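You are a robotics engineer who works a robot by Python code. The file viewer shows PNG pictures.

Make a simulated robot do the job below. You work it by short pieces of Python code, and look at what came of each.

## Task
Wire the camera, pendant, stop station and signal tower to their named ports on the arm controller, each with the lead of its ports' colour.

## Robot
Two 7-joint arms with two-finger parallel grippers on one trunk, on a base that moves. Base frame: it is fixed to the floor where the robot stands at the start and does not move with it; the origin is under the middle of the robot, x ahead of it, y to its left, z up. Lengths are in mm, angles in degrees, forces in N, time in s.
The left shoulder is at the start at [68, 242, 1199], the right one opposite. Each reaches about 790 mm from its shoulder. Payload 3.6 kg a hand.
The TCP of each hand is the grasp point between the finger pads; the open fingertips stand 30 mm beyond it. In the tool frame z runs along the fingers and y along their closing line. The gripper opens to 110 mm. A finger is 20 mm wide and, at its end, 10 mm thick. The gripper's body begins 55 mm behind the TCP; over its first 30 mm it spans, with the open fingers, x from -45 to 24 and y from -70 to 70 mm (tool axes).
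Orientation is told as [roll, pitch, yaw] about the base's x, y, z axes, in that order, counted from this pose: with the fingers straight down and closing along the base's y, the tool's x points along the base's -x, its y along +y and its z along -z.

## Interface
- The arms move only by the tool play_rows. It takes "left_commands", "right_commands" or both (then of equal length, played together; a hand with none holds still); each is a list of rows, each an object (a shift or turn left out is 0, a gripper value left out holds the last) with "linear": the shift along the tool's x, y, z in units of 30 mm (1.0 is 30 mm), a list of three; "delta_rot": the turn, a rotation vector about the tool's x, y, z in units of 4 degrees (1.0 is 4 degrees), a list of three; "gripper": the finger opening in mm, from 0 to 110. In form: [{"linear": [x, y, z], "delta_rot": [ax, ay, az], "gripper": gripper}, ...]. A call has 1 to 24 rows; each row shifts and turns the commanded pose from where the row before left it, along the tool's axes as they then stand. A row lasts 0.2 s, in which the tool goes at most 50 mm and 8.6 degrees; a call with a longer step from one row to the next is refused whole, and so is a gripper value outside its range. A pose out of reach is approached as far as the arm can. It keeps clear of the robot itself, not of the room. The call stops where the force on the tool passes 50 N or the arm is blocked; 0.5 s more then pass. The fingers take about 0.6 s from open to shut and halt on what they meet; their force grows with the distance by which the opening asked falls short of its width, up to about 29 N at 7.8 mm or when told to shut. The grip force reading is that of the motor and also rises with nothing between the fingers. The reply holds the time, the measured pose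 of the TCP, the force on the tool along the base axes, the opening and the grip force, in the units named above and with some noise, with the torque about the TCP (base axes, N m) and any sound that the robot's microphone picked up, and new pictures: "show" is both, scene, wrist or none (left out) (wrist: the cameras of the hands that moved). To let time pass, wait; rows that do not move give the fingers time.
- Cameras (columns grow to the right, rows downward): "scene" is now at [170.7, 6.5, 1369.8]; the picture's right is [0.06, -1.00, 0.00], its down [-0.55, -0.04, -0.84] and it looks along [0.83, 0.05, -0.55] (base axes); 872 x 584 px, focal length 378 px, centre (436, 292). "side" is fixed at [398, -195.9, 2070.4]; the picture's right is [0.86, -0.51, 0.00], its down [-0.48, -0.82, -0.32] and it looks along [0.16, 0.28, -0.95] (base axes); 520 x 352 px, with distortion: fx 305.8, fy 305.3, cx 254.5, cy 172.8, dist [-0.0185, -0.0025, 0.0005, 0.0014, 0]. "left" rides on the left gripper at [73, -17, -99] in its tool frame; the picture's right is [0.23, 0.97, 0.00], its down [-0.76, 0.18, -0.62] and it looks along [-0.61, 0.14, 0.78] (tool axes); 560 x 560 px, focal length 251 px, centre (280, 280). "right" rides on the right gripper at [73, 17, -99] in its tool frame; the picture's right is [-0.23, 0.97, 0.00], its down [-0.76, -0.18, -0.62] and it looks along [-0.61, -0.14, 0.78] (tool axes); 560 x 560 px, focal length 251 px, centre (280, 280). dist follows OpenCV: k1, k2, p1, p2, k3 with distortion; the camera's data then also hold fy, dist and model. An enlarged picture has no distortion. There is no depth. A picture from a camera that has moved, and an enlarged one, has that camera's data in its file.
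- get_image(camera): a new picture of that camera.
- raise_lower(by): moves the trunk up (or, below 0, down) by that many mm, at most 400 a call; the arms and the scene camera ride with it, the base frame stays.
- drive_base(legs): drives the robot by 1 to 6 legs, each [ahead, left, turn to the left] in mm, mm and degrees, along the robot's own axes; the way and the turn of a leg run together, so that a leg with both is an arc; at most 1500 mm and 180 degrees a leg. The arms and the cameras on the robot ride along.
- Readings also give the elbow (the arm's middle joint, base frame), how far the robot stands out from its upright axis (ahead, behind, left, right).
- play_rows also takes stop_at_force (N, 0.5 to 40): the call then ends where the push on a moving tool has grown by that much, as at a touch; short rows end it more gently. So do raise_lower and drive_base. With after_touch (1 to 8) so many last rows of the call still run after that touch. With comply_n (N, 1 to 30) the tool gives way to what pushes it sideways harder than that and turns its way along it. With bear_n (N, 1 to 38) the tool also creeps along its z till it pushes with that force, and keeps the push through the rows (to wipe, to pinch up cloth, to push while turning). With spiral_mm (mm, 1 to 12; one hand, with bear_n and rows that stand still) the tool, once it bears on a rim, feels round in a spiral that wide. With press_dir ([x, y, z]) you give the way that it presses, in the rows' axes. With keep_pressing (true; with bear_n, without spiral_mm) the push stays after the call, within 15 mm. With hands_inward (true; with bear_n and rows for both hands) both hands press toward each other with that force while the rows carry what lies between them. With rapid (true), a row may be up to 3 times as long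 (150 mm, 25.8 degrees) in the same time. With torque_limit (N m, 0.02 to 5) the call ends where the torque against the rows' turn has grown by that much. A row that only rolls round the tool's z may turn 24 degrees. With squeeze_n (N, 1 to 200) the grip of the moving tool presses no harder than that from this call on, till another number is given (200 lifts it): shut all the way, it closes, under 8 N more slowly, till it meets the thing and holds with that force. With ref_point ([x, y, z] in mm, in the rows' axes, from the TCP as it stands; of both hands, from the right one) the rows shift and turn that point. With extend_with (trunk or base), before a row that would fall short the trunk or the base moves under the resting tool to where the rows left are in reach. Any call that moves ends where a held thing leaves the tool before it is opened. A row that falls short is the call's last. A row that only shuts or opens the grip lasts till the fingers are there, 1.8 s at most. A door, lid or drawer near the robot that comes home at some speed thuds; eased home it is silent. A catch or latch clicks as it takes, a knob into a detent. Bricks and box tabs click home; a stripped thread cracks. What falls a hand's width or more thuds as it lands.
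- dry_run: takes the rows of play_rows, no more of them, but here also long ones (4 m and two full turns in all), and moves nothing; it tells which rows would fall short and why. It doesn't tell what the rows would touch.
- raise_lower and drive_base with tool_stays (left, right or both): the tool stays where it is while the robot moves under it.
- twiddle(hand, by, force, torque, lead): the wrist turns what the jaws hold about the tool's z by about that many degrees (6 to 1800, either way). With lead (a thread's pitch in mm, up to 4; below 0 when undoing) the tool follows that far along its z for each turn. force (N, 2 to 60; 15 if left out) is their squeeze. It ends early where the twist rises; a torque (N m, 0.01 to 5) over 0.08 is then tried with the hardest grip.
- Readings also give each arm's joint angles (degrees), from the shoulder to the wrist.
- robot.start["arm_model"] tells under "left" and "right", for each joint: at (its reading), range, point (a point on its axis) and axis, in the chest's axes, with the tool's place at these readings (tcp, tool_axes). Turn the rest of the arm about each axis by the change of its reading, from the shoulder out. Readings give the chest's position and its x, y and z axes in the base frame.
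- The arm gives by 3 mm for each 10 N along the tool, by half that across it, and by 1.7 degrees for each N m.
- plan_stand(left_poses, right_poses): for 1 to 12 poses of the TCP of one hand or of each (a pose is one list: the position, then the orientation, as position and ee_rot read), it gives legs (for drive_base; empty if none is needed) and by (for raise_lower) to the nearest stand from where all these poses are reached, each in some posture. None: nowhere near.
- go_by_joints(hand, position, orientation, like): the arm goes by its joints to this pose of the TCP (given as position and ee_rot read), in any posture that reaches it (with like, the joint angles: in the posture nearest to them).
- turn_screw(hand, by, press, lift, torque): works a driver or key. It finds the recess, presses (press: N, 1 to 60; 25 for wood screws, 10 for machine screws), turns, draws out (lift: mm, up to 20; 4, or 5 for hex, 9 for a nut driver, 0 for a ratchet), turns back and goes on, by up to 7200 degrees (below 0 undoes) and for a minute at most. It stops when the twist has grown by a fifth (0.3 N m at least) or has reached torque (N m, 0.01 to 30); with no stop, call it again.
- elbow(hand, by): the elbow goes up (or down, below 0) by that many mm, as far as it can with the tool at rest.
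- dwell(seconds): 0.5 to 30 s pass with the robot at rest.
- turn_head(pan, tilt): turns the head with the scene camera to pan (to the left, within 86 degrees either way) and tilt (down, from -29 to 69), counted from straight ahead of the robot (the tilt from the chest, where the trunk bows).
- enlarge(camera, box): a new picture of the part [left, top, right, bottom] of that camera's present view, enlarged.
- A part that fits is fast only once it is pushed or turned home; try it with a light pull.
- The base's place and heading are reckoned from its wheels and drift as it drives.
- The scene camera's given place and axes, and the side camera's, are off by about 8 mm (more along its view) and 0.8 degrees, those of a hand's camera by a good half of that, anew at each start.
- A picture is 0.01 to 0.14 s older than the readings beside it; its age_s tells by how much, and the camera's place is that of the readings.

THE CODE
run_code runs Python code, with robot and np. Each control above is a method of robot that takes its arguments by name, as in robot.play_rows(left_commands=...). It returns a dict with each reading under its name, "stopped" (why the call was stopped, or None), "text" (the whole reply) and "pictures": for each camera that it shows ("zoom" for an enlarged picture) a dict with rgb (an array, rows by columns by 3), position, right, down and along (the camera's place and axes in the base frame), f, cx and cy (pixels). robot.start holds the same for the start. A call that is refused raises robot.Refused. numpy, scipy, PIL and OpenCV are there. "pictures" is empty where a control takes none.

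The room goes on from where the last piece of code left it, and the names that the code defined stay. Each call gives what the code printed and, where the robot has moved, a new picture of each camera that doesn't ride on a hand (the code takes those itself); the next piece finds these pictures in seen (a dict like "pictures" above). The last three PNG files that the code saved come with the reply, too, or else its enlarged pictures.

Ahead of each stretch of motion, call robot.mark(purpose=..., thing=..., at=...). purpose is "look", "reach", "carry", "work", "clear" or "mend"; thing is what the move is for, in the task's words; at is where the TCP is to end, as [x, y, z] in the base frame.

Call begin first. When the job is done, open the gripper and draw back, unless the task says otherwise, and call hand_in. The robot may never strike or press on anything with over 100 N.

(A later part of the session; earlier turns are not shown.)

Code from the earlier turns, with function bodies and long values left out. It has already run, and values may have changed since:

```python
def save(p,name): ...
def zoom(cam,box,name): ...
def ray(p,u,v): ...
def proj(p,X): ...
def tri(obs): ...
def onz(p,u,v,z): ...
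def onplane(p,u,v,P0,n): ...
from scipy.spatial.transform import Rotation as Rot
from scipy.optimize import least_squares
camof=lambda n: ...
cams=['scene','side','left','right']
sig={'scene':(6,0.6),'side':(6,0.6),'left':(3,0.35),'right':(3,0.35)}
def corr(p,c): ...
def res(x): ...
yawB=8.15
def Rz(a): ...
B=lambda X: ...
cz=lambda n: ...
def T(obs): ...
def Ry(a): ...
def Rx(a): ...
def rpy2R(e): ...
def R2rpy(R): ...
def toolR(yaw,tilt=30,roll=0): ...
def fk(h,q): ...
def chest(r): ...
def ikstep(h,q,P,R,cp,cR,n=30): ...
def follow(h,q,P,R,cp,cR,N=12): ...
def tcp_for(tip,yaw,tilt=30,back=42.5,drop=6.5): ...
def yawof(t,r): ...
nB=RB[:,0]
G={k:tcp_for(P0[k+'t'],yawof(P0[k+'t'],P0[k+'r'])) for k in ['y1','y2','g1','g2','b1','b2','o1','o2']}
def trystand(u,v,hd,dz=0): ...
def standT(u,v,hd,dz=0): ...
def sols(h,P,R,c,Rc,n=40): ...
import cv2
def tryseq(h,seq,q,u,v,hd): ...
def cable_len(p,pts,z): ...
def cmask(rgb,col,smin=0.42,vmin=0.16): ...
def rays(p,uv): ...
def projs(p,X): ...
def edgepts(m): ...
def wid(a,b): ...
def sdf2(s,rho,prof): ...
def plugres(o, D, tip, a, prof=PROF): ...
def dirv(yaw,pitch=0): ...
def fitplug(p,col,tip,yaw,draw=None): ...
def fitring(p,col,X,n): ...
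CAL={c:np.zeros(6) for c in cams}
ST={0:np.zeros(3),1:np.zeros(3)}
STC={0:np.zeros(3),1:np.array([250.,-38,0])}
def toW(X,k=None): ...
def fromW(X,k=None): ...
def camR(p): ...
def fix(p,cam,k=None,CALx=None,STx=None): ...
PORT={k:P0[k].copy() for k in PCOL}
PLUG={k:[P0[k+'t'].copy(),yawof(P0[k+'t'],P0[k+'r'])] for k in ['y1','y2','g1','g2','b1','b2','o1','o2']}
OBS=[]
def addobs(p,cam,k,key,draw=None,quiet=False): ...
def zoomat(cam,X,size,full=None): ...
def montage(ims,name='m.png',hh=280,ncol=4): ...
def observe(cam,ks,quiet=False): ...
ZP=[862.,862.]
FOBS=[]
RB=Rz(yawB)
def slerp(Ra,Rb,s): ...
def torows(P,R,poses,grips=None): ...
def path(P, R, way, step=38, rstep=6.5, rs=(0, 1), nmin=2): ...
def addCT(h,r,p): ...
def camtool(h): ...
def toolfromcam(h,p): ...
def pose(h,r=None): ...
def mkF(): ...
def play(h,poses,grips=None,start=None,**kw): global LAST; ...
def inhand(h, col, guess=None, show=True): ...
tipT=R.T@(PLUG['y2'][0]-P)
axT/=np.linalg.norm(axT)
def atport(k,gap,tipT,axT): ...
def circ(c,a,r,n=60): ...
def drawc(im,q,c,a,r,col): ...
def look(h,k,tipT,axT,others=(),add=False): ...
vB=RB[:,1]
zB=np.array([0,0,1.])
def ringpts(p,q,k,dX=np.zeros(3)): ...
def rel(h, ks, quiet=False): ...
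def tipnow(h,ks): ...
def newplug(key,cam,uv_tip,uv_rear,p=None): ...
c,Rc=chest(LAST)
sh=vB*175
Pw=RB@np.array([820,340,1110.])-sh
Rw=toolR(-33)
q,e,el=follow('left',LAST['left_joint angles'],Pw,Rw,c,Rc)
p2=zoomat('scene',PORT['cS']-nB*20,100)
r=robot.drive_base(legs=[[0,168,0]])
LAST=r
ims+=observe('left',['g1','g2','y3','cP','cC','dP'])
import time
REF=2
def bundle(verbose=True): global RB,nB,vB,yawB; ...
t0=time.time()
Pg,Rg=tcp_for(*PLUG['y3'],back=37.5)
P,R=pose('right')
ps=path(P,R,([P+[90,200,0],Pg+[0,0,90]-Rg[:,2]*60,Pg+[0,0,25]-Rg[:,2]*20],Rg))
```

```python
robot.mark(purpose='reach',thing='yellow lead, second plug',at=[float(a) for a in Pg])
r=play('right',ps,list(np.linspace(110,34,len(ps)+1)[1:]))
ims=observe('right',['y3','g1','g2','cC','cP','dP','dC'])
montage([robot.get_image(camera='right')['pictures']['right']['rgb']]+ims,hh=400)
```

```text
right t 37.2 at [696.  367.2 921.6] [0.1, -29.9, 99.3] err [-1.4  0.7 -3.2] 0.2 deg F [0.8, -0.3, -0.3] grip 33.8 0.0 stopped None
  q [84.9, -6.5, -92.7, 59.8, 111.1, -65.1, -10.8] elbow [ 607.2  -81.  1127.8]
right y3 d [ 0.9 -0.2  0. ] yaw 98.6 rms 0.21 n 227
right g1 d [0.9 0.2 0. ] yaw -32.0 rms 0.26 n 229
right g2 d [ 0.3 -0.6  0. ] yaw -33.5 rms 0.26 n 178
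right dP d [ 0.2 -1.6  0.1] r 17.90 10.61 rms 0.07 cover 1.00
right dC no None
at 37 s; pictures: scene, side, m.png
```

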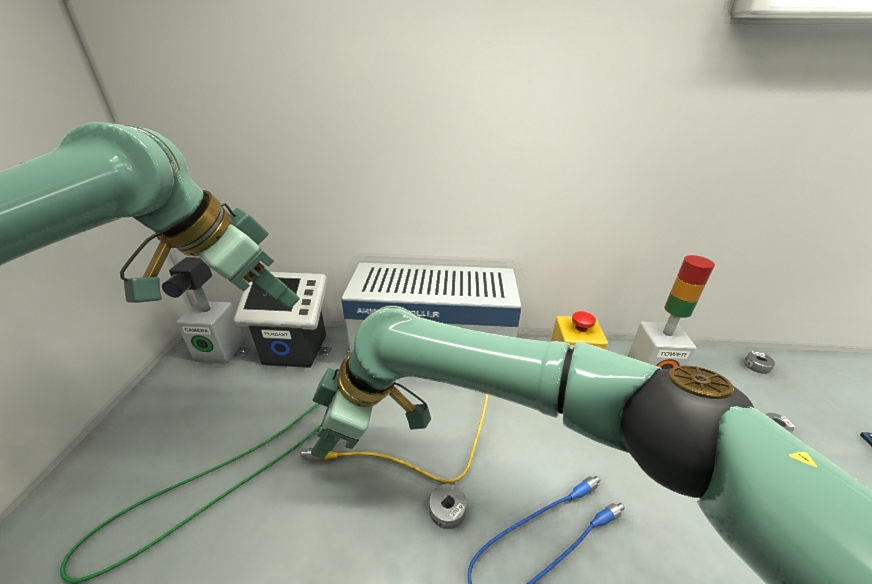

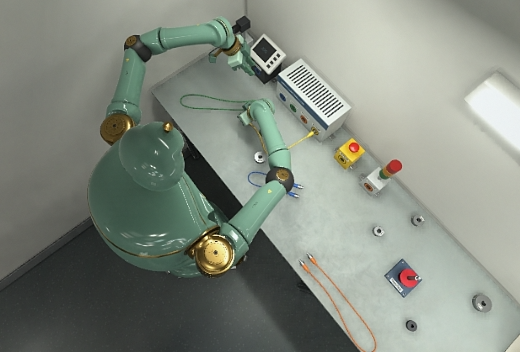

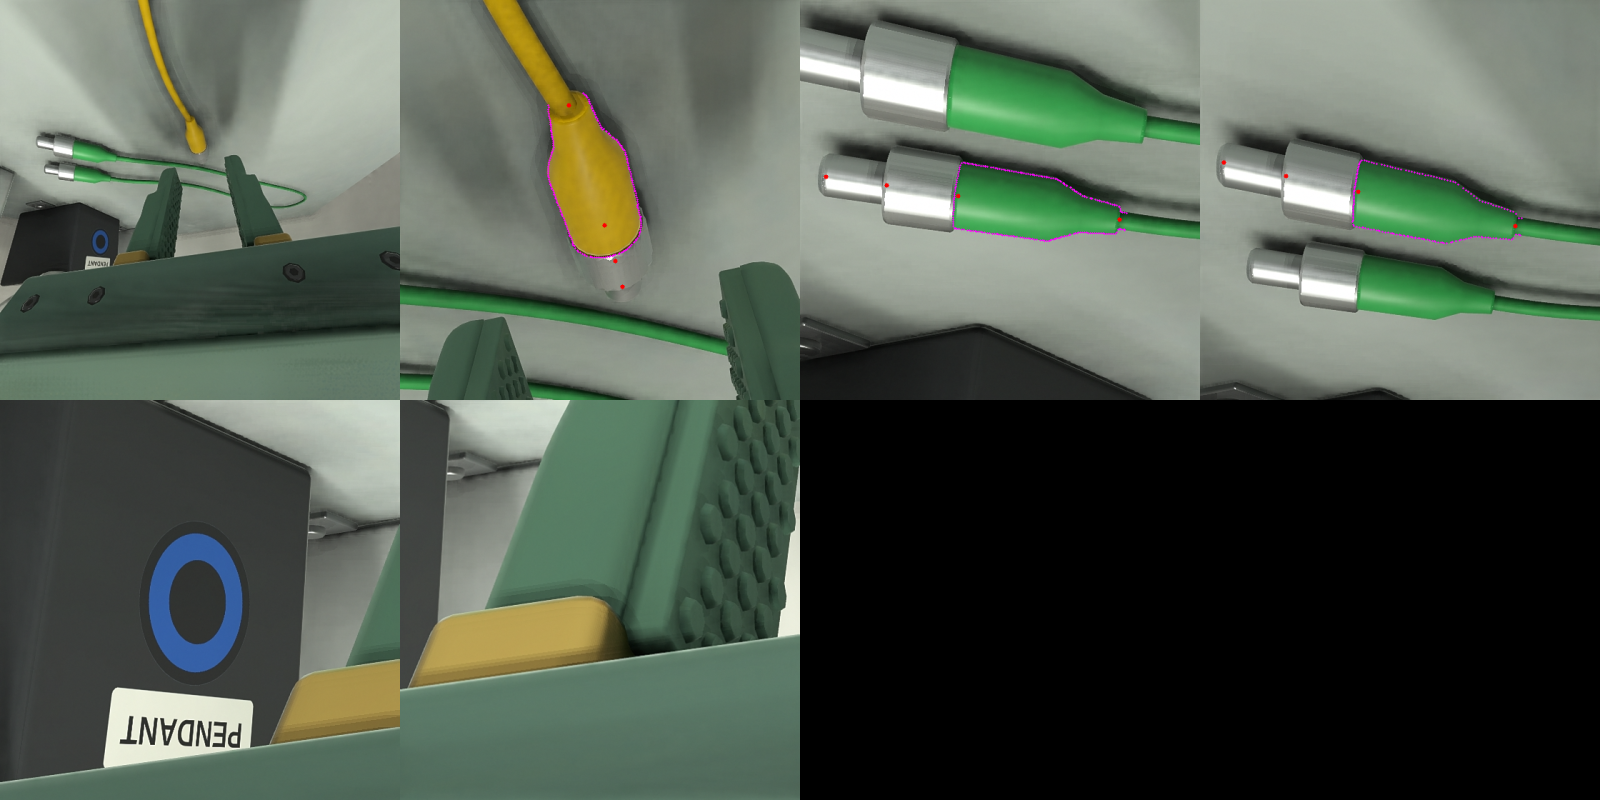

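```python
def seeplug(h,key):
    p=zoomat(h,PLUG[key][0]-dirv(PLUG[key][1])*32,70); dr=[]; f=fitplug(fix(p,h),key[0],*PLUG[key],draw=dr)
    if f is None: print('plug not fitted'); return PLUG[key][0],PLUG[key][1],[p['rgb']]
    print(key,'seen',f[0],'yaw %.1f rms %.2f n %d'%f[1:],'model',PLUG[key]); return f[0],f[1],dr
def descend(h,key,back=37.5,op=None):
    t,y,_=seeplug(h,key); y=(y+PLUG[key][1])/2
    Pg,Rg=tcp_for(t,y,back=back); P,R=pose(h)
    ps=path(P,R,([Pg+[0,0,min(25,0.6*(P[2]-Pg[2]))],Pg],Rg),step=14,rs=(0,0.5))
    r=play(h,ps,[op]*len(ps),stop_at_force=4)
    t,y,dr=seeplug(h,key); P,R=pose(h); cor=P+R@[10,0,30]; f=dirv(y)
    print('corner: behind tip %.1f, left of axis %.1f, z %.1f'%((t-cor)@f,(cor-(t-f*33))@dirv(y+90),cor[2]),'reading z',r[h+'_position'][2]-P[2]+cor[2])
    p2=zoomat('scene',t-f*25,100); montage(dr+([p2['rgb']] if p2 else []),hh=560)
descend('right','y3')
```

```text
y3 seen [689.7 419.4 858. ] yaw 98.9 rms 0.19 n 235 model [array([689. , 419.7, 858. ]), np.float64(99.02885921277999)]
right t 39.4 at [695.  376.6 882.9] [-0.1, -30.0, 98.8] err [-1.5  0.5  0.4] 0.1 deg F [0.4, -0.1, -0.9] grip 33.8 0.1 stopped None
  q [80.2, -9.9, -92.8, 52.7, 108.6, -62.6, -15.4] elbow [ 595.   -62.9 1107.3]
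y3 seen [687.8 419.6 858. ] yaw 99.3 rms 0.18 n 217 model [array([689. , 419.7, 858. ]), np.float64(99.02885921277999)]
corner: behind tip 37.3, left of axis -0.2, z 851.9 reading z 853.4185657892159
at 39 s; pictures: scene, side, m.png
```

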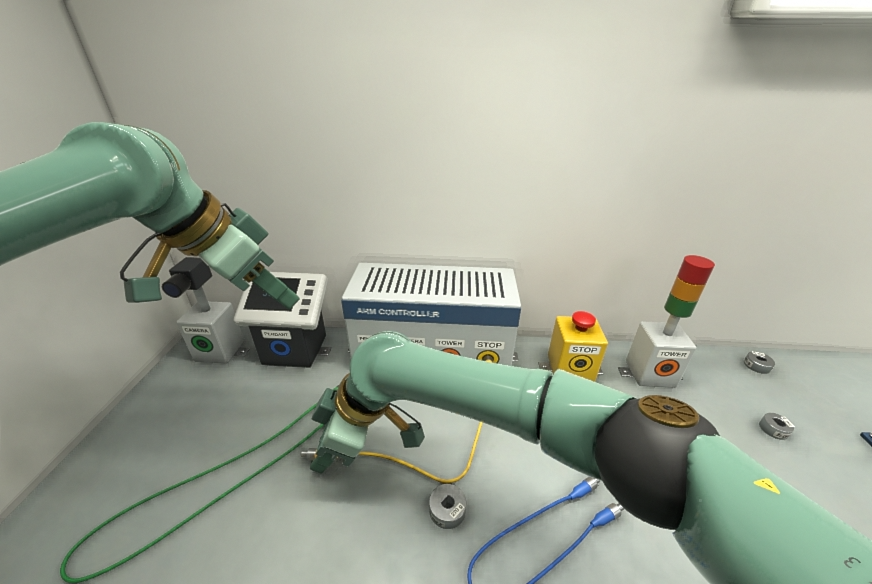

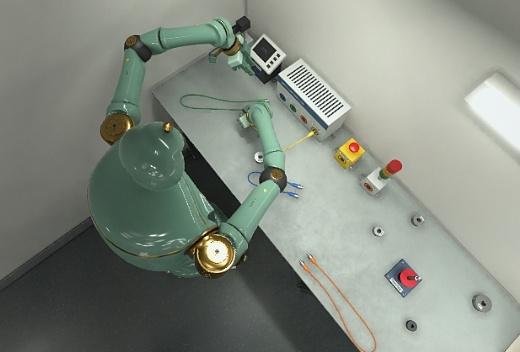

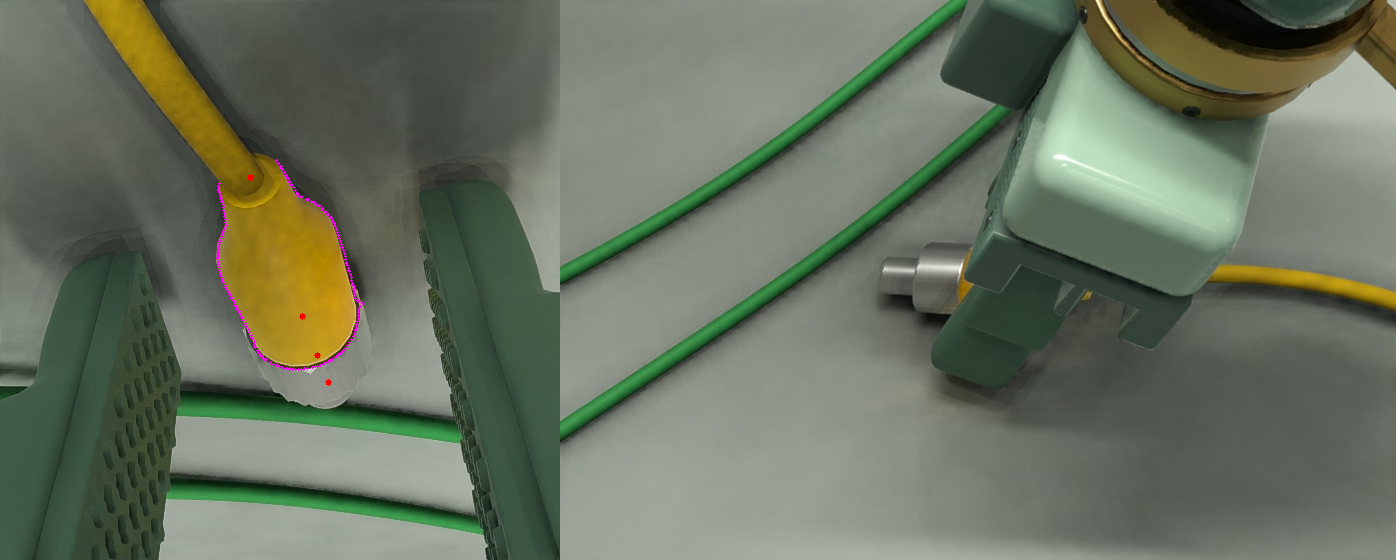

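```python
def shut(h,key,shift=None):
    global tipT,axT
    t,y,_=seeplug(h,key); P,R=pose(h)
    tipT=R.T@(t-P)-(R.T@shift if shift is not None else 0); tipT[1]=0; axT=R.T@dirv(y); axT[1]=0; axT/=np.linalg.norm(axT)
    Pn=P+(shift if shift is not None else 0)
    r=play(h,[(Pn,R)]*(3 if shift is None else 4),[0]*3 if shift is None else [24,0,0,0]); print('tipT',tipT,axT.round(3).tolist())
    return r
r=shut('right','y3')
assert 13<r['right_grip_width']<17
REFPIC=inhand('right','y')[0]
P,R=pose('right'); Pp,Rp=atport('dS',18,tipT,axT)
ps=path(P,R,([P+[0,-20,150],RB@np.array([770,-20,1040.]),Pp-nB*70+[0,0,25],Pp],Rp),step=32,rs=(0.1,0.8))
print(len(ps),robot.dry_run(right_commands=torows(P,R,ps))['text']); print(np.array([B(a) for a,_ in ps]).round(0))
robot.mark(purpose='carry',thing='yellow lead to the stop station port',at=[float(a) for a in atport('dS',-10,tipT,axT)[0]])
r=play('right',ps)
p,q=look('right','dS',tipT,axT,['cS','dT','cT'])
e=tipnow('right',['dS','dT','cT'])
```

```text
y3 seen [687.8 419.6 858. ] yaw 99.3 rms 0.18 n 218 model [array([689. , 419.7, 858. ]), np.float64(99.02885921277999)]
right t 40.3 at [695.2 375.8 883.2] [-0.1, -30.0, 98.8] err [ 0.2 -0.8  0.3] 0.1 deg F [0.2, -0.1, -0.2] grip 14.7 29.3 stopped None
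  q [80.2, -9.8, -92.8, 52.7, 108.7, -62.7, -15.5] elbow [ 597.   -66.1 1107.6]
tipT [-25.3   0.   43.4] [-0.866, 0.0, 0.5]
24 every row is in reach
[[ 741.  270.  899.]
 [ 742.  264.  914.]
 [ 742.  256.  929.]
 [ 743.  245.  943.]
 [ 744.  231.  956.]
 [ 746.  214.  968.]
 [ 748.  194.  978.]
 [ 750.  173.  986.]
 [ 753.  149.  993.]
 [ 757.  124.  997.]
 [ 760.   98. 1000.]
 [ 765.   72. 1001.]
 [ 769.   46. 1000.]
 [ 774.   20.  997.]
 [ 779.   -4.  993.]
 [ 785.  -27.  988.]
 [ 792.  -49.  981.]
 [ 799.  -68.  974.]
 [ 806.  -86.  966.]
 [ 815. -101.  957.]
 [ 824. -113.  948.]
 [ 835. -123.  939.]
 [ 848. -129.  931.]
 [ 862. -131.  925.]]
right t 42.2 at [707.3 323.1 965.3] [0.0, -30.0, 86.0] err [-165.   330.3   40.5] 77.8 deg F [1.4, 0.0, 0.0] grip 0.0 22.3 stopped stopped in row 8 (right hand): the held thing left the tool; the commanded pose is now the measured one
  q [92.4, 4.5, -95.5, 78.1, 104.7, -62.1, 12.8] elbow [ 622.1 -143.4 1165.7]
   ['stopped in row 8 (right hand): the held thing left the tool; the commanded pose is now the measured one']
Traceback (most recent call last):
  File "code40", line 17, in <module>
    p,q=look('right','dS',tipT,axT,['cS','dT','cT'])
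        ~~~~^^^^^^^^^^^^^^^^^^^^^^^^^^^^^^^^^^^^^^^^
  File "code30", line 11, in look
    p=robot.enlarge(camera=h,box=[int(c[0]-55),int(c[1]-55),int(c[0]+55),int(c[1]+55)])['pictures']['zoom']; q=fix(p,h)
      ~~~~~~~~~~~~~^^^^^^^^^^^^^^^^^^^^^^^^^^^^^^^^^^^^^^^^^^^^^^^^^^^^^^^^^^^^^^^^^^^^
Refused: 568 is not a number from 0 to 560
at 42 s; pictures: scene, side, 278_zoom.png, 283_zoom.png
```

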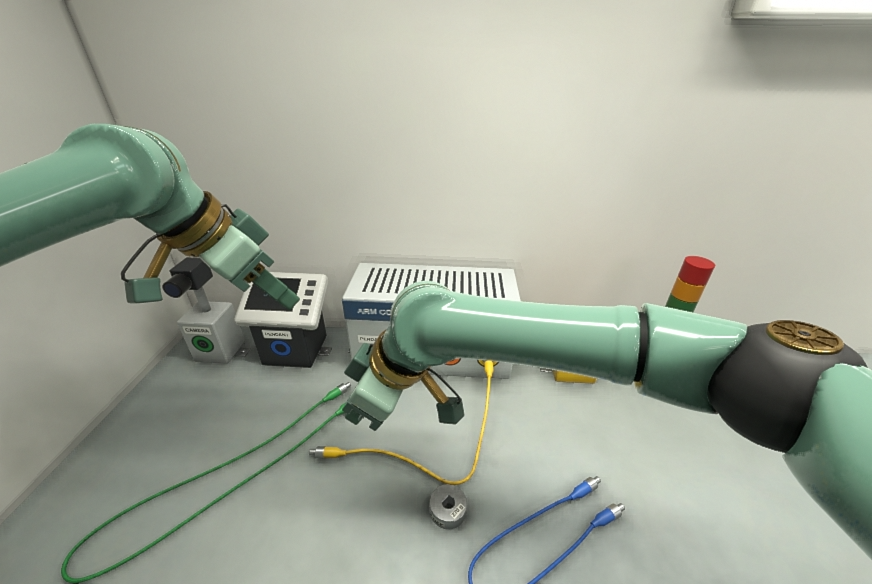

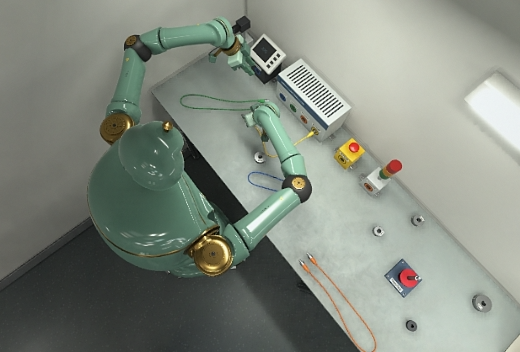

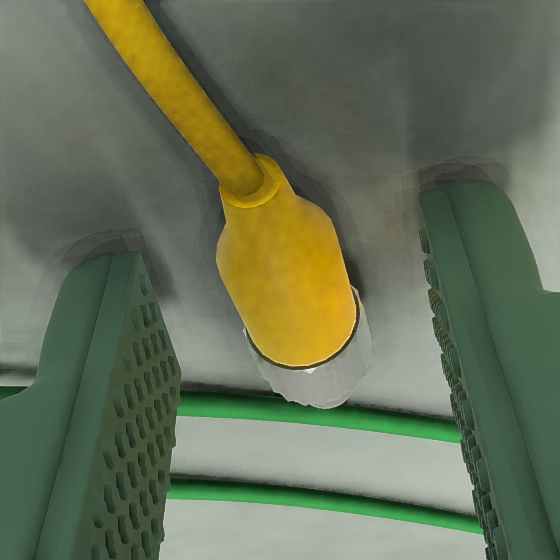

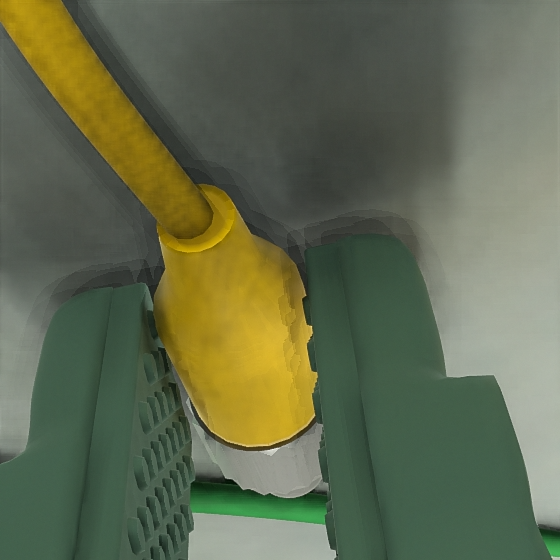

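```python
dr=newplug('y4','scene',(309,453),(344,452))
P,R=pose('right'); p=zoomat('scene',P-R[:,2]*50,200); q=fix(p,'scene'); im=np.ascontiguousarray(p['rgb']).copy()
for y in (-20,20):
    for z in (-55,-85,-115): cv2.circle(im,tuple(int(a) for a in proj(q,P+R@[-45,y,z])),4,(255,0,0),-1)
P,R=pose('left'); p=zoomat('scene',P-R[:,2]*50,200); q=fix(p,'scene'); im2=np.ascontiguousarray(p['rgb']).copy()
for y in (-20,20):
    for z in (-55,-85,-115): cv2.circle(im2,tuple(int(a) for a in proj(q,P+R@[-45,y,z])),4,(255,0,0) if y<0 else (0,0,255),-1)
for x in (-10,10): cv2.circle(im2,tuple(int(a) for a in proj(q,P+R@[x,-17,30])),3,(255,255,0),-1)
montage([im,im2]+dr+[robot.get_image(camera='right')['pictures']['right']['rgb']],hh=500,ncol=2)
```

```text
y4 [691.6 410.8 858. ] (array([693.4, 410.3, 858. ]), np.float64(100.97403725403814), np.float64(0.26339202301930903), np.int64(400))
at 42 s; pictures: m.png
```

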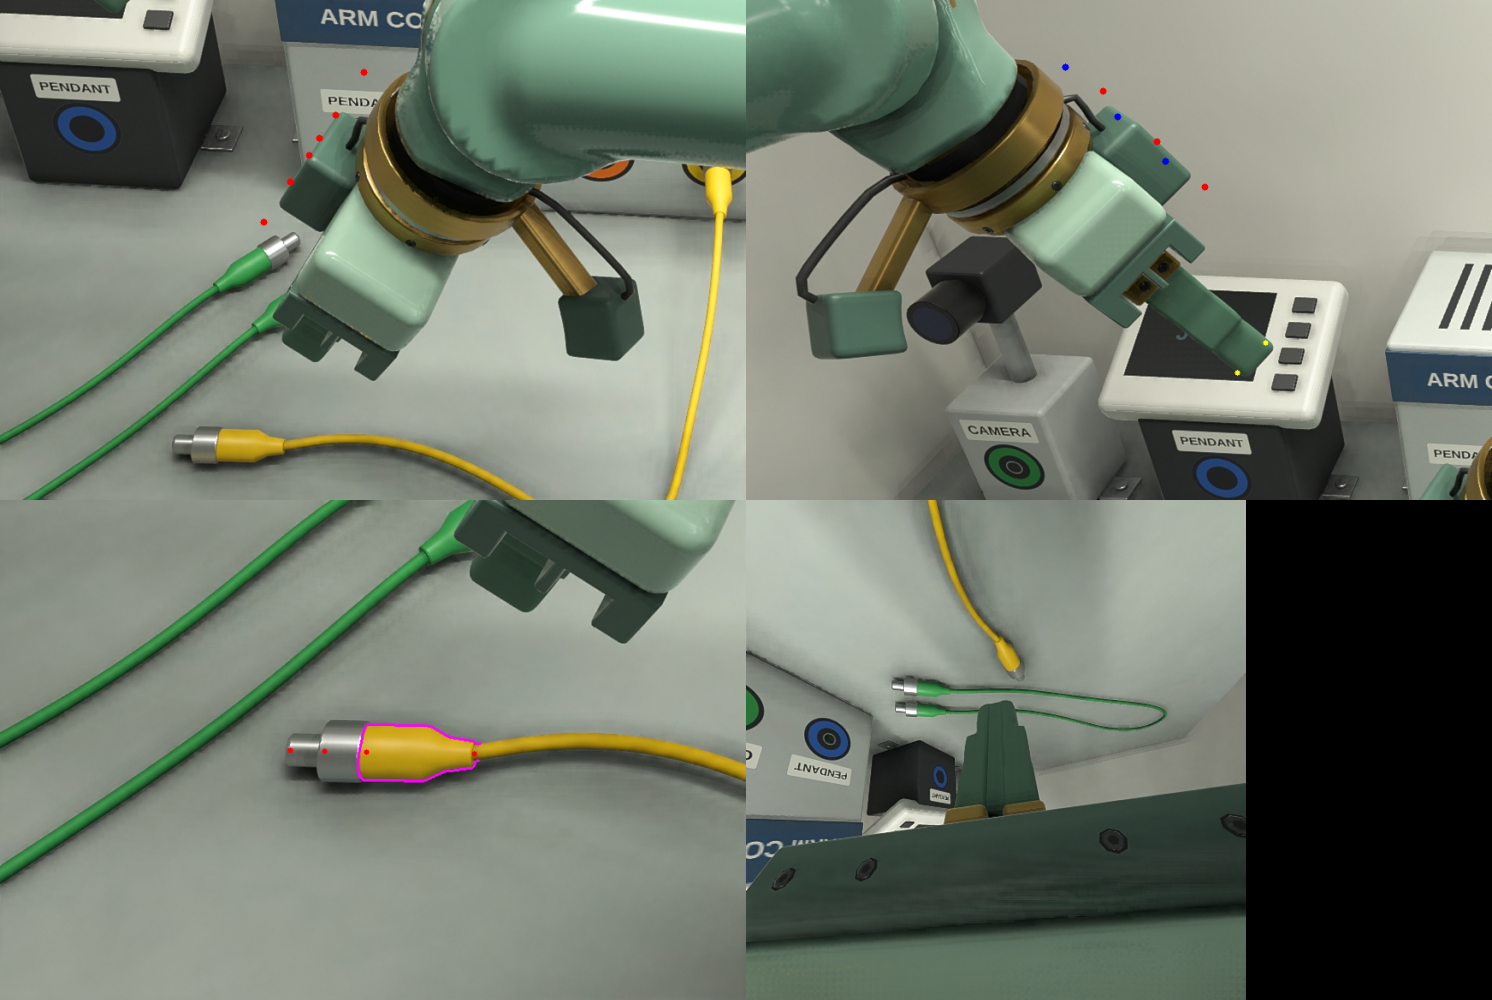

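```python
TILT=22
Pg,Rg=tcp_for(*PLUG['y4'],tilt=TILT,back=37.5,drop=8); P,R=pose('right')
robot.mark(purpose='mend',thing='yellow lead, second plug',at=[float(a) for a in Pg])
ps=path(P,R,([Pg+[0,0,50],Pg+[0,0,20]],Rg),step=20,rs=(0,0.9))
r=play('right',ps,[32]*len(ps))
def descend(h,key,tilt,back=37.5,op=None):
    t,y,_=seeplug(h,key); y=(y+PLUG[key][1])/2
    Pg,Rg=tcp_for(t,y,tilt=tilt,back=back,drop=8); P,R=pose(h)
    ps=path(P,R,([Pg+[0,0,min(25,0.7*(P[2]-Pg[2]))],Pg+[0,0,3]],Rg),step=10,rs=(0,0.5))+[(Pg+[0,0,dz],Rg) for dz in (1.5,0.5,-0.5,-1.5,-2.5)]
    r=play(h,ps,[op]*len(ps),stop_at_force=2.5)
    t,y,dr=seeplug(h,key); P,R=pose(h); cor=P+R@[10,0,30]; f=dirv(y)
    print('corner: behind tip %.1f, left of axis %.1f, z %.1f'%((t-cor)@f,(cor-(t-f*33))@dirv(y+90),cor[2]),'reading z %.1f'%(r[h+'_position'][2]-P[2]+cor[2]))
    p2=zoomat('scene',t-f*25,100); montage(dr+([p2['rgb']] if p2 else []),hh=560)
descend('right','y4',TILT)
```

```text
right t 43.9 at [701.  370.5 900.9] [-0.1, -22.2, 101.0] err [ 0.1 -1.  -0.6] 0.2 deg F [0.1, -0.7, 0.0] grip 32.2 0.0 stopped None
  q [84.1, -13.7, -93.5, 47.8, 112.9, -73.0, -13.3] elbow [ 596.3  -44.8 1128.8]
y4 seen [694.  409.2 858. ] yaw 100.8 rms 0.19 n 255 model [array([693.4, 410.3, 858. ]), np.float64(100.97403725403814)]
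right t 46.4 at [702.2 371.2 881.4] [0.0, -21.6, 100.9] err [0.8 0.8 2.3] 0.3 deg F [0.2, 0.0, 0.0] grip 32.2 0.1 stopped stopped in row 8 (right hand): the force on the tool changed by as much as was asked; the commanded pose now lies on the row's line, as far along as the tool got
  q [81.7, -15.4, -93.7, 43.7, 111.6, -72.2, -16.0] elbow [ 588.9  -33.9 1118.2]
   ["stopped in row 8 (right hand): the force on the tool changed by as much as was asked; the commanded pose now lies on the row's line, as far along as the tool got"]
y4 seen [694.2 410.8 858. ] yaw 100.4 rms 0.20 n 236 model [array([693.4, 410.3, 858. ]), np.float64(100.97403725403814)]
corner: behind tip 38.6, left of axis -0.6, z 849.8 reading z 850.5
at 46 s; pictures: scene, side, m.png
```

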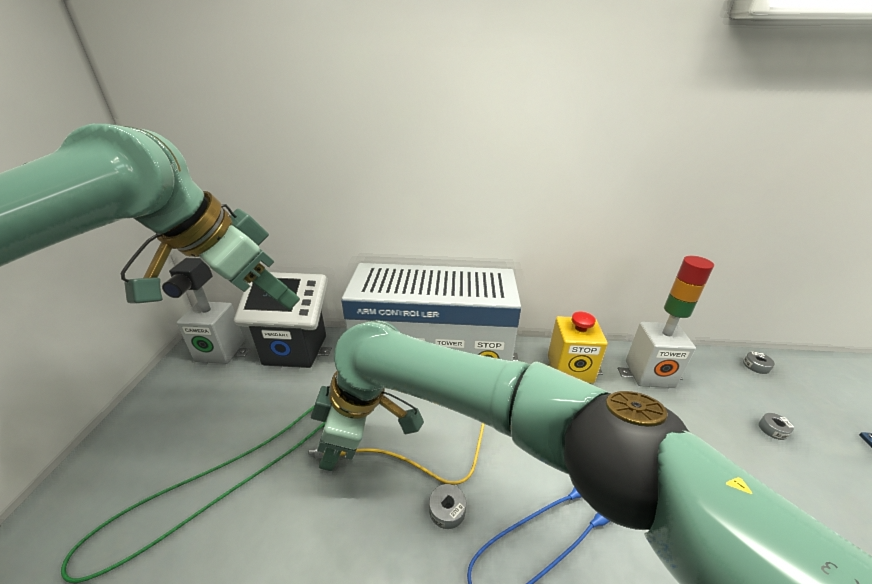

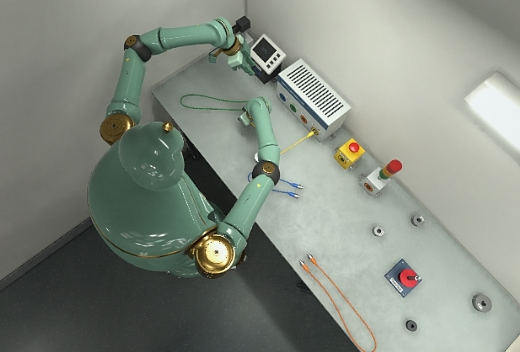

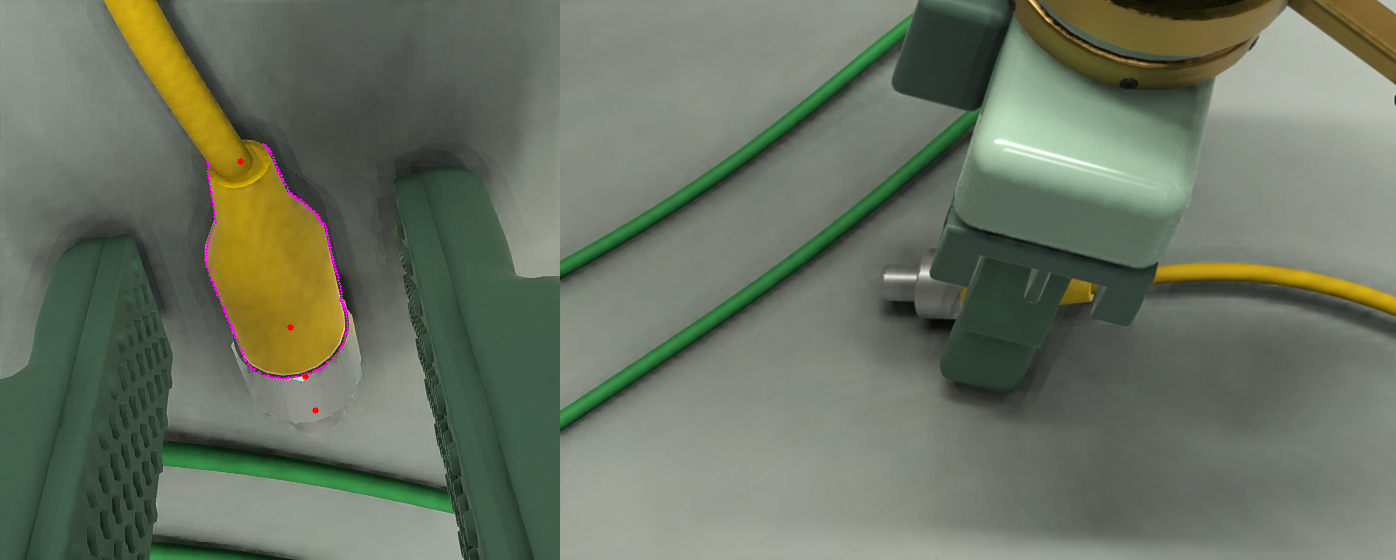

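```python
def shut(h,key,shift=None):
    global tipT,axT
    t,y,_=seeplug(h,key); P,R=pose(h)
    tipT=R.T@(t-P)-(R.T@shift if shift is not None else 0); tipT[1]=0; axT=R.T@dirv(y); axT[1]=0; axT/=np.linalg.norm(axT)
    Pn=P+(shift if shift is not None else 0)
    r=play(h,[(Pn,R)]*4,[0]*4 if shift is None else [24,0,0,0]); print('tipT',tipT,axT.round(3).tolist())
    return r
r=shut('right','y4')
REFPIC=inhand('right','y')[0]
if 13<r['right_grip_width']<17:
    P,R=pose('right')
    r=play('right',[(P+[0,0,dz],R) for dz in (4,12,22,30)])
p=inhand('right','y')[0]
montage([REFPIC['rgb'],p['rgb']],hh=560)
```

```text
y4 seen [693.8 410.7 858. ] yaw 101.1 rms 0.19 n 234 model [array([693.4, 410.3, 858. ]), np.float64(100.97403725403814)]
right t 47.5 at [701.7 371.3 881. ] [0.0, -21.6, 100.9] err [-0.5  0.1 -0.4] 0.0 deg F [0.5, 0.4, 0.3] grip 14.7 28.6 stopped None
  q [81.7, -15.3, -93.7, 43.8, 111.5, -72.1, -15.9] elbow [ 588.4  -34.1 1116.4]
tipT [-28.9   0.   36.7] [-0.929, 0.0, 0.37]
right t 48.9 at [702.1 370.5 910. ] [0.0, -21.6, 100.9] err [ 0.4 -0.8 -0.9] 0.1 deg F [0.7, 0.6, -0.8] grip 14.7 29.3 stopped None
  q [84.8, -13.5, -92.4, 48.5, 112.9, -75.0, -11.9] elbow [ 598.   -46.  1132.3]
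at 49 s; pictures: scene, side, m.png
```

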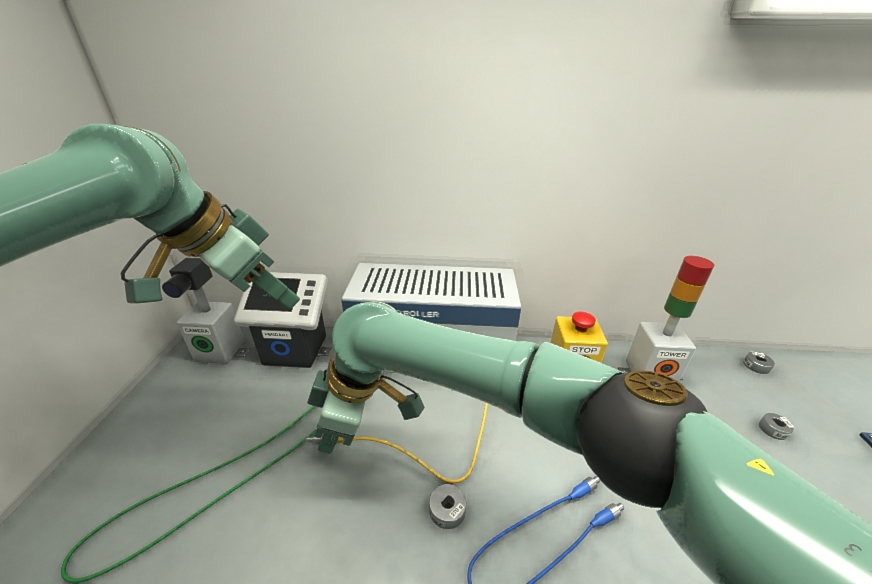

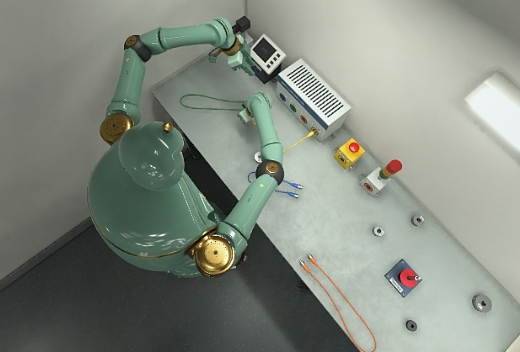

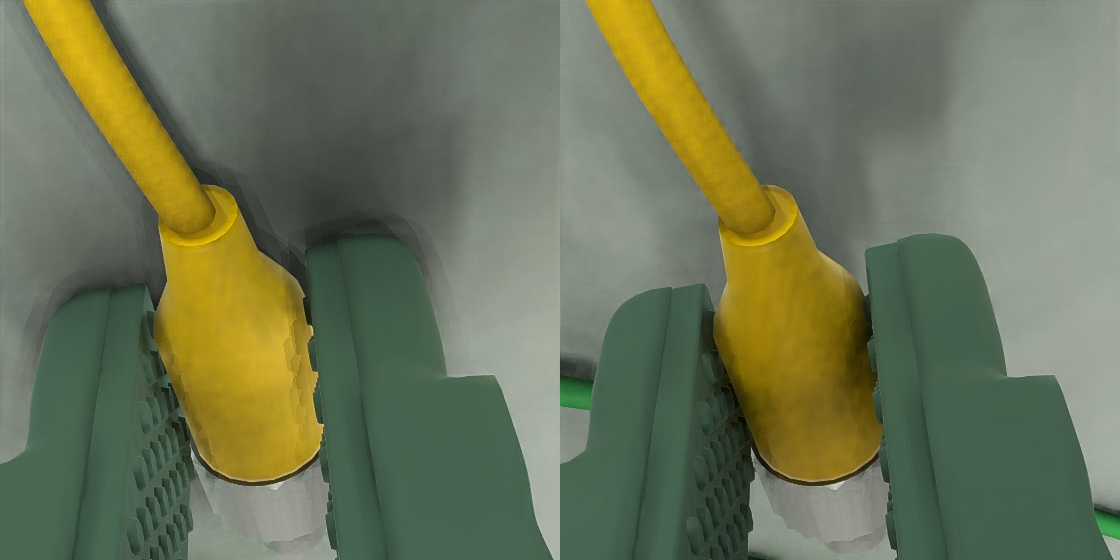

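```python
P,R=pose('right'); Pp,Rp=atport('dS',18,tipT,axT)
ps=path(P,R,([P+[0,-10,110],RB@np.array([770,0,1030.]),Pp-nB*70+[0,0,25],Pp],Rp),step=24,rs=(0.0,0.7))
print(len(ps),robot.dry_run(right_commands=torows(P,R,ps))['text'])
robot.mark(purpose='carry',thing='yellow lead to the stop station port',at=[float(a) for a in atport('dS',-10,tipT,axT)[0]])
r=play('right',ps)
if r['stopped'] is None:
    p,q=look('right','dS',tipT,axT,['cS','dT','cT'])
    e=tipnow('right',['dS','dT','cT'])
```

```text
24 every row is in reach
right t 54.7 at [874.6  -9.1 922.7] [0.2, -21.8, 8.2] err [-0.9 -2.4 -0.7] 0.1 deg F [-0.1, 0.7, -0.2] grip 14.7 29.0 stopped None
  q [99.9, 34.7, -113.1, 80.5, 94.6, -63.7, 71.0] elbow [ 582.1 -300.8 1202.6]
tip-port (u,v,z) [-19.2  -2.2  -0.7]
dS seen-model [-0.   0.5 -1.8] r 18.33 11.00 rms 0.26 cover 0.54
dT seen-model [-0.   0.1 -1.3] r 18.05 10.64 rms 0.06 cover 1.00
rings ['dS', 'dT'] shift (u,v,z) [ 0.  -0.2  1.5] cost 14.36
tip against dS (in, left, up) [-19.2  -2.4   0.8]
at 55 s; pictures: scene, side, m.png
```

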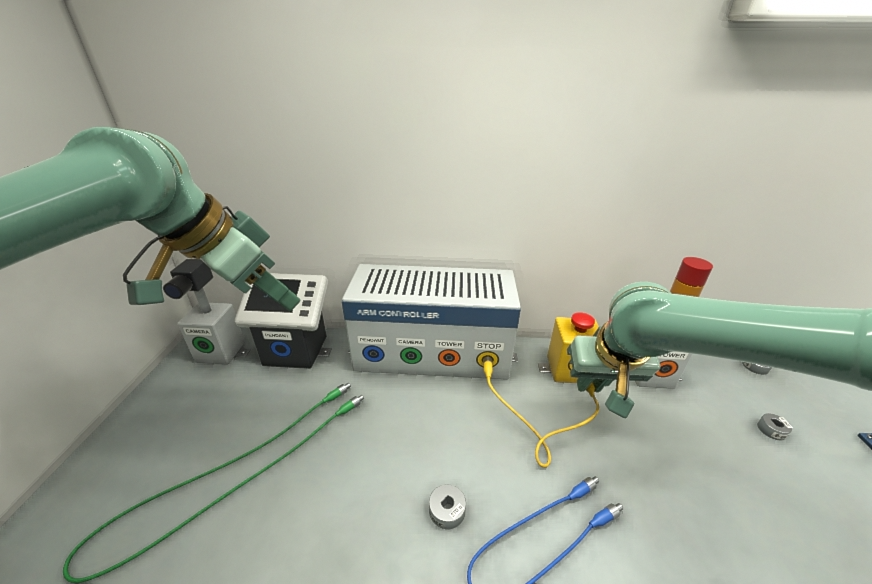

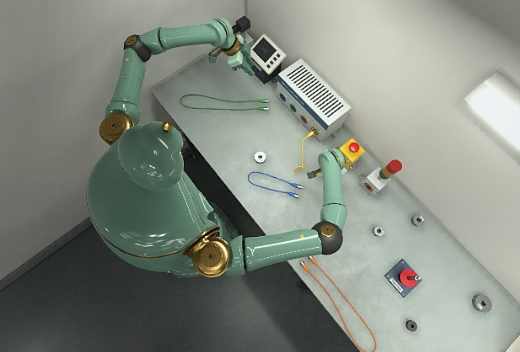

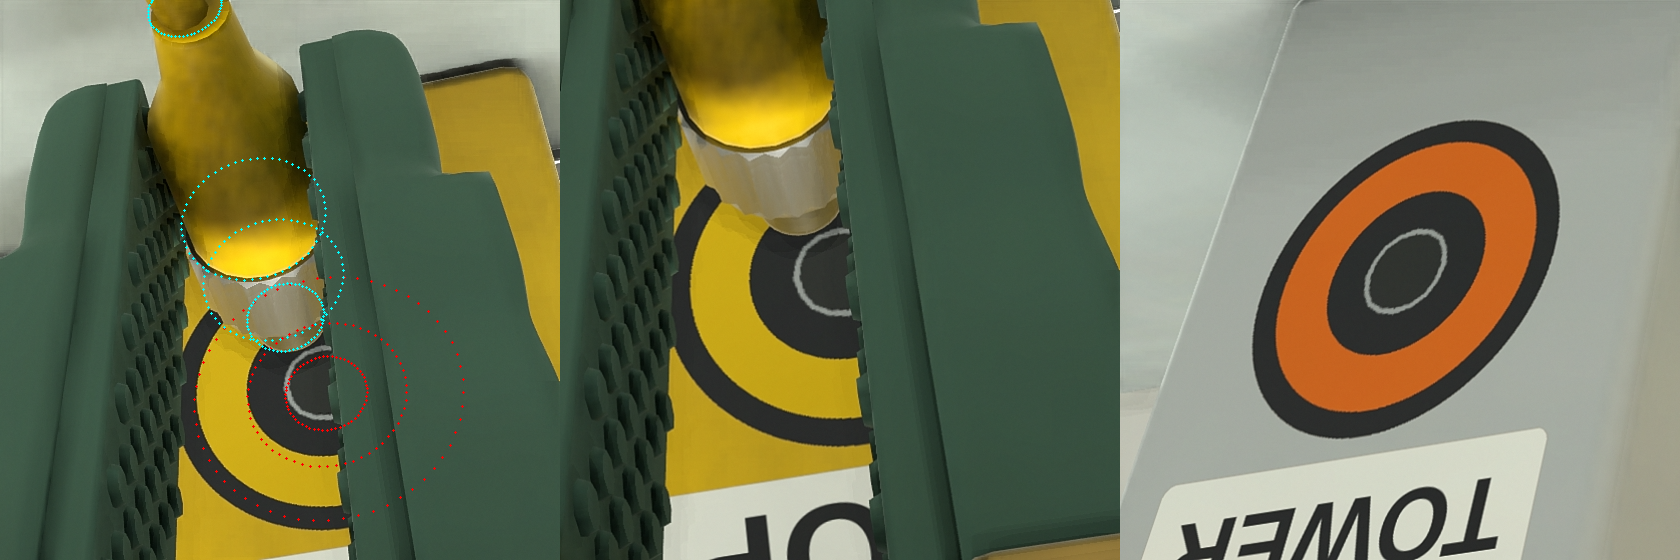

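```python
def insert(h,ks,e,thing):
    k=ks[0]; P,R=pose(h); Rp=atport(k,0,tipT,axT)[1]; tip0=P+R@tipT; gap=-e[0]
    off=-vB*e[1]-zB*e[2]
    ds=[d for d in np.linspace(0,gap-4,int(np.ceil((gap-4)/5))+1)[1:]]+[gap+d for d in (-1,2,4.5,6.5,8)]
    ps=[(tip0+off*min(1,d/(gap*0.55))+nB*d-Rp@tipT,Rp) for d in ds]
    robot.mark(purpose='work',thing=thing,at=[float(a) for a in atport(k,-10,tipT,axT)[0]])
    r=play(h,ps,stop_at_force=8); print('F',RB.T@np.array(r[h+'_force']))
    e=tipnow(h,ks)
    if e[0]<3 or abs(e[1])>1.5 or abs(e[2])>1.8: print('not entered'); return False
    P,R=pose(h)
    r=play(h,[(P,R)]*6,bear_n=18,press_dir=[float(a) for a in axT]); print('F',RB.T@np.array(r[h+'_force']))
    e=tipnow(h,ks); return e[0]>8.5
def tug(h,ks):
    P,R=pose(h); n_=R@axT; F=-(np.array(LAST[h+'_force'])@nB)
    d0=max(0,F*0.38)
    r=play(h,[(P-n_*d,R) for d in [d0/2,d0]+[d0+0.6*i for i in range(1,7)]],stop_at_force=float(np.clip(F+3,4,30))); print('F',RB.T@np.array(r[h+'_force']))
    return tipnow(h,ks)
ks=['dS','dT']
ok=insert('right',ks,e,'yellow plug into the stop station port')
if ok: tug('right',ks)
p,q=look('right','dS',tipT,axT,['dT'])
```

```text
right t 57.4 at [899.3  -2.6 922.4] [0.1, -21.7, 8.1] err [-1.9  0.2  0.6] 0.2 deg F [-2.9, -1.6, 1.2] grip 14.7 28.8 stopped stopped in row 9 (right hand): the force on the tool changed by as much as was asked; the commanded pose now lies on the row's line, as far along as the tool got
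  q [98.0, 30.9, -111.2, 71.9, 97.5, -63.9, 65.7] elbow [ 591.8 -286.1 1196.7]
   ["stopped in row 9 (right hand): the force on the tool changed by as much as was asked; the commanded pose now lies on the row's line, as far along as the tool got"]
F [-3.1 -1.2  1.2]
rings ['dT'] shift (u,v,z) [-1.9 -0.2  1.2] cost 1.45
tip against dS (in, left, up) [4.3 0.4 0.3]
right t 58.8 at [903.5  -2.  922.5] [0.0, -21.0, 8.0] err [4.2 0.6 0.2] 0.7 deg F [-9.8, -5.0, -1.0] grip 14.7 29.1 stopped None
  q [97.5, 29.7, -110.6, 69.2, 99.2, -64.7, 63.8] elbow [ 597.2 -276.9 1190. ]
   ['heard: snap']
F [-10.4  -3.6  -1. ]
rings ['dT'] shift (u,v,z) [-1.3 -0.4  1.5] cost 1.42
tip against dS (in, left, up) [8.9 0.2 0.2]
right t 60.6 at [904.   -0.6 922.6] [-0.2, -22.0, 7.8] err [ 8.   2.4 -0.1] 1.0 deg F [9.1, -1.6, -0.7] grip 14.7 29.1 stopped None
  q [97.8, 30.5, -111.0, 71.2, 97.1, -64.0, 65.9] elbow [ 594.7 -277.7 1192.5]
F [ 8.8 -2.9 -0.7]
rings ['dT'] shift (u,v,z) [-2.2 -1.5  1.1] cost 1.50
tip against dS (in, left, up) [9.1 0.2 0.6]
tip-port (u,v,z) [11.3  1.7 -0.6]
dS seen-model [-0.  -9.4  6.1] r 17.49 11.46 rms 0.53 cover 0.46
dT seen-model [0.  4.4 0.3] r 17.81 10.45 rms 0.06 cover 1.00
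at 61 s; pictures: scene, side, m.png
```

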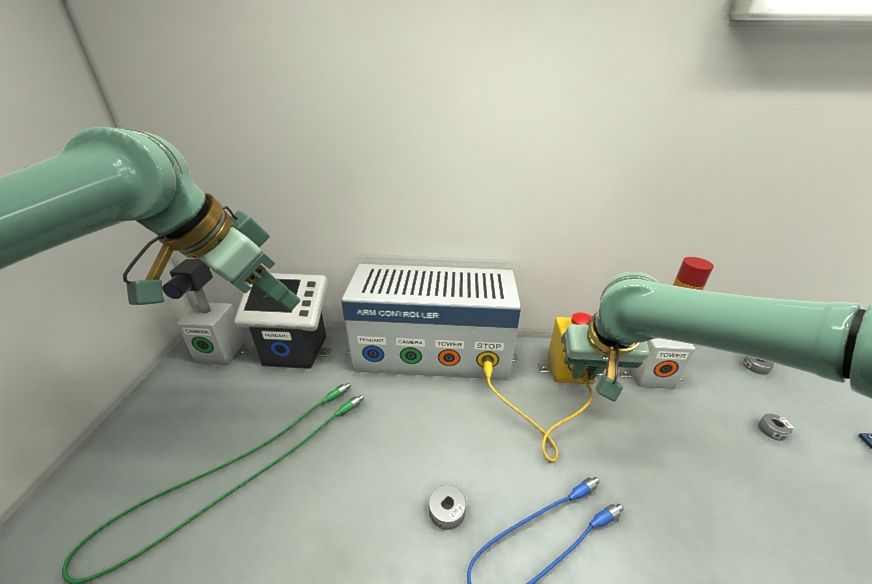

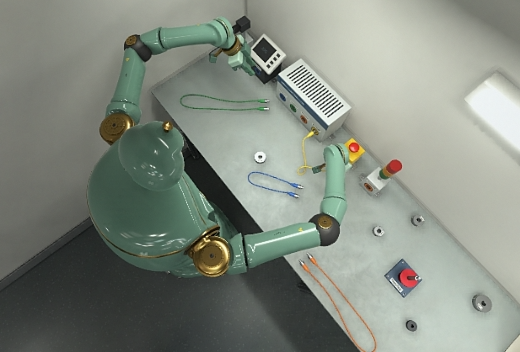

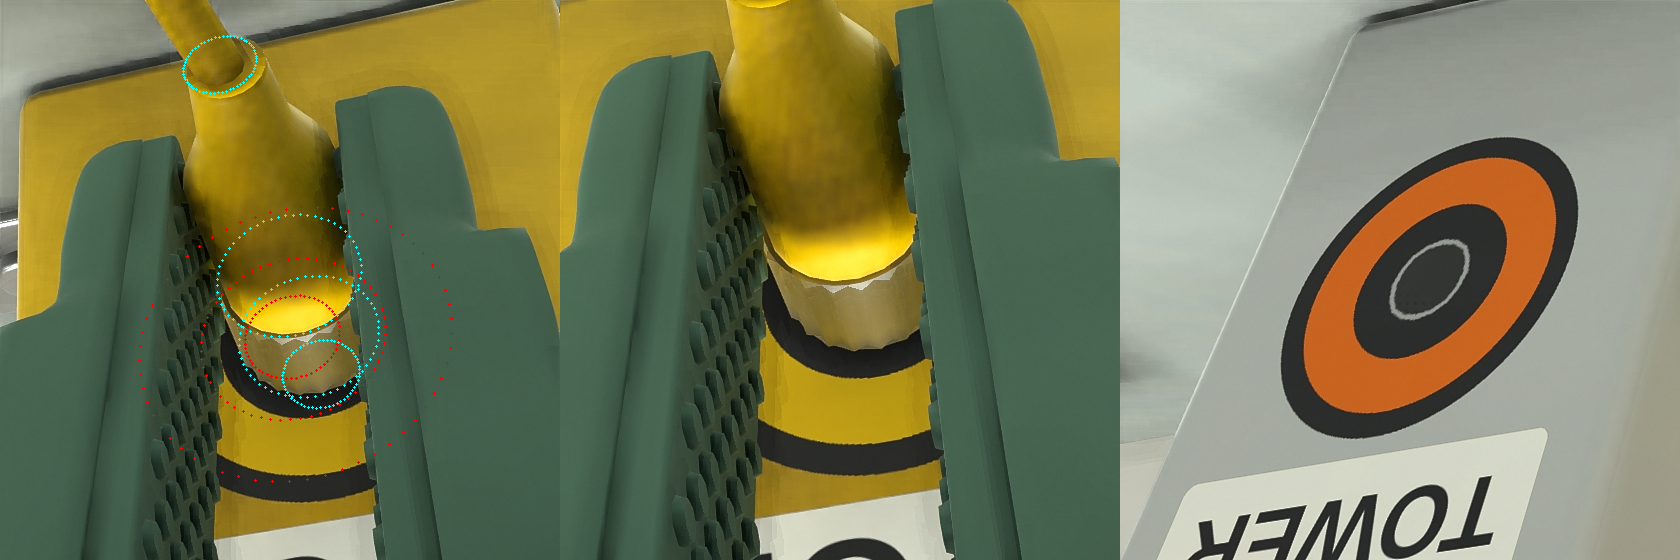

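```python
P,R=pose('right'); Pw,Rw=tcp_for(*PLUG['o2'],tilt=22,drop=8); Pw=Pw+[0,0,60]-Rw[:,2]*70
ps=[(P,R)]*2+path(P,R,([P-R[:,2]*110,Pw+[80,0,50],Pw],Rw),step=36,rs=(0.15,1))[:22]
print(len(ps),ps[-1][0]-Pw,robot.dry_run(right_commands=torows(P,R,ps))['text'])
robot.mark(purpose='clear',thing='yellow plug in the stop station port',at=[float(a) for a in Pw])
r=play('right',ps,[32]*len(ps))
p2=zoomat('scene',PORT['dS']-nB*20,80)
Pg,Rg=tcp_for(*PLUG['g2'],tilt=22,back=37.5,drop=8); P,R=pose('left')
ps=path(P,R,([Pg+[0,0,30]-Rg[:,2]*90,Pg+[0,0,22]],Rg),step=34)
robot.mark(purpose='reach',thing='green lead, first plug',at=[float(a) for a in Pg])
r=play('left',ps,[31]*len(ps))
ims=observe('left',['g2','g1','cC','cT','cP'])
montage([p2['rgb']]+ims,hh=400,ncol=3)
```

```text
22 [0. 0. 0.] every row is in reach
right t 66.5 at [ 579.  -315.8 1008.3] [0.4, -22.4, 96.2] err [-2.1 -3.8  1.9] 0.6 deg F [0.3, -0.3, -0.4] grip 31.5 0.0 stopped None
  q [112.4, 109.8, -103.0, 111.9, 144.0, -110.8, -48.4] elbow [ 239.9 -452.3 1174.6]
left t 68.9 at [780.1 392.1 903.5] [-0.4, -22.1, -33.4] err [-0.4 -0.9 -0. ] 0.3 deg F [0.6, 0.2, 0.0] grip 31.5 0.0 stopped None
  q [79.7, 38.3, -85.1, 83.4, 95.2, -70.7, 23.2] elbow [ 551.7  509.6 1125.8]
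left g2 d [-0.4 -0.1  0. ] yaw -33.1 rms 0.35 n 263
left g1 d [-0.3 -0.4  0. ] yaw -33.2 rms 0.43 n 266
left cC no None
left cT no None
left cP no (array([880.1, 371.9, 900. ]), np.float64(18.124060208610075), np.float64(10.885773420921433), np.float64(0.18047132044800454), 0.3333333333333333)
at 69 s; pictures: scene, side, m.png
```

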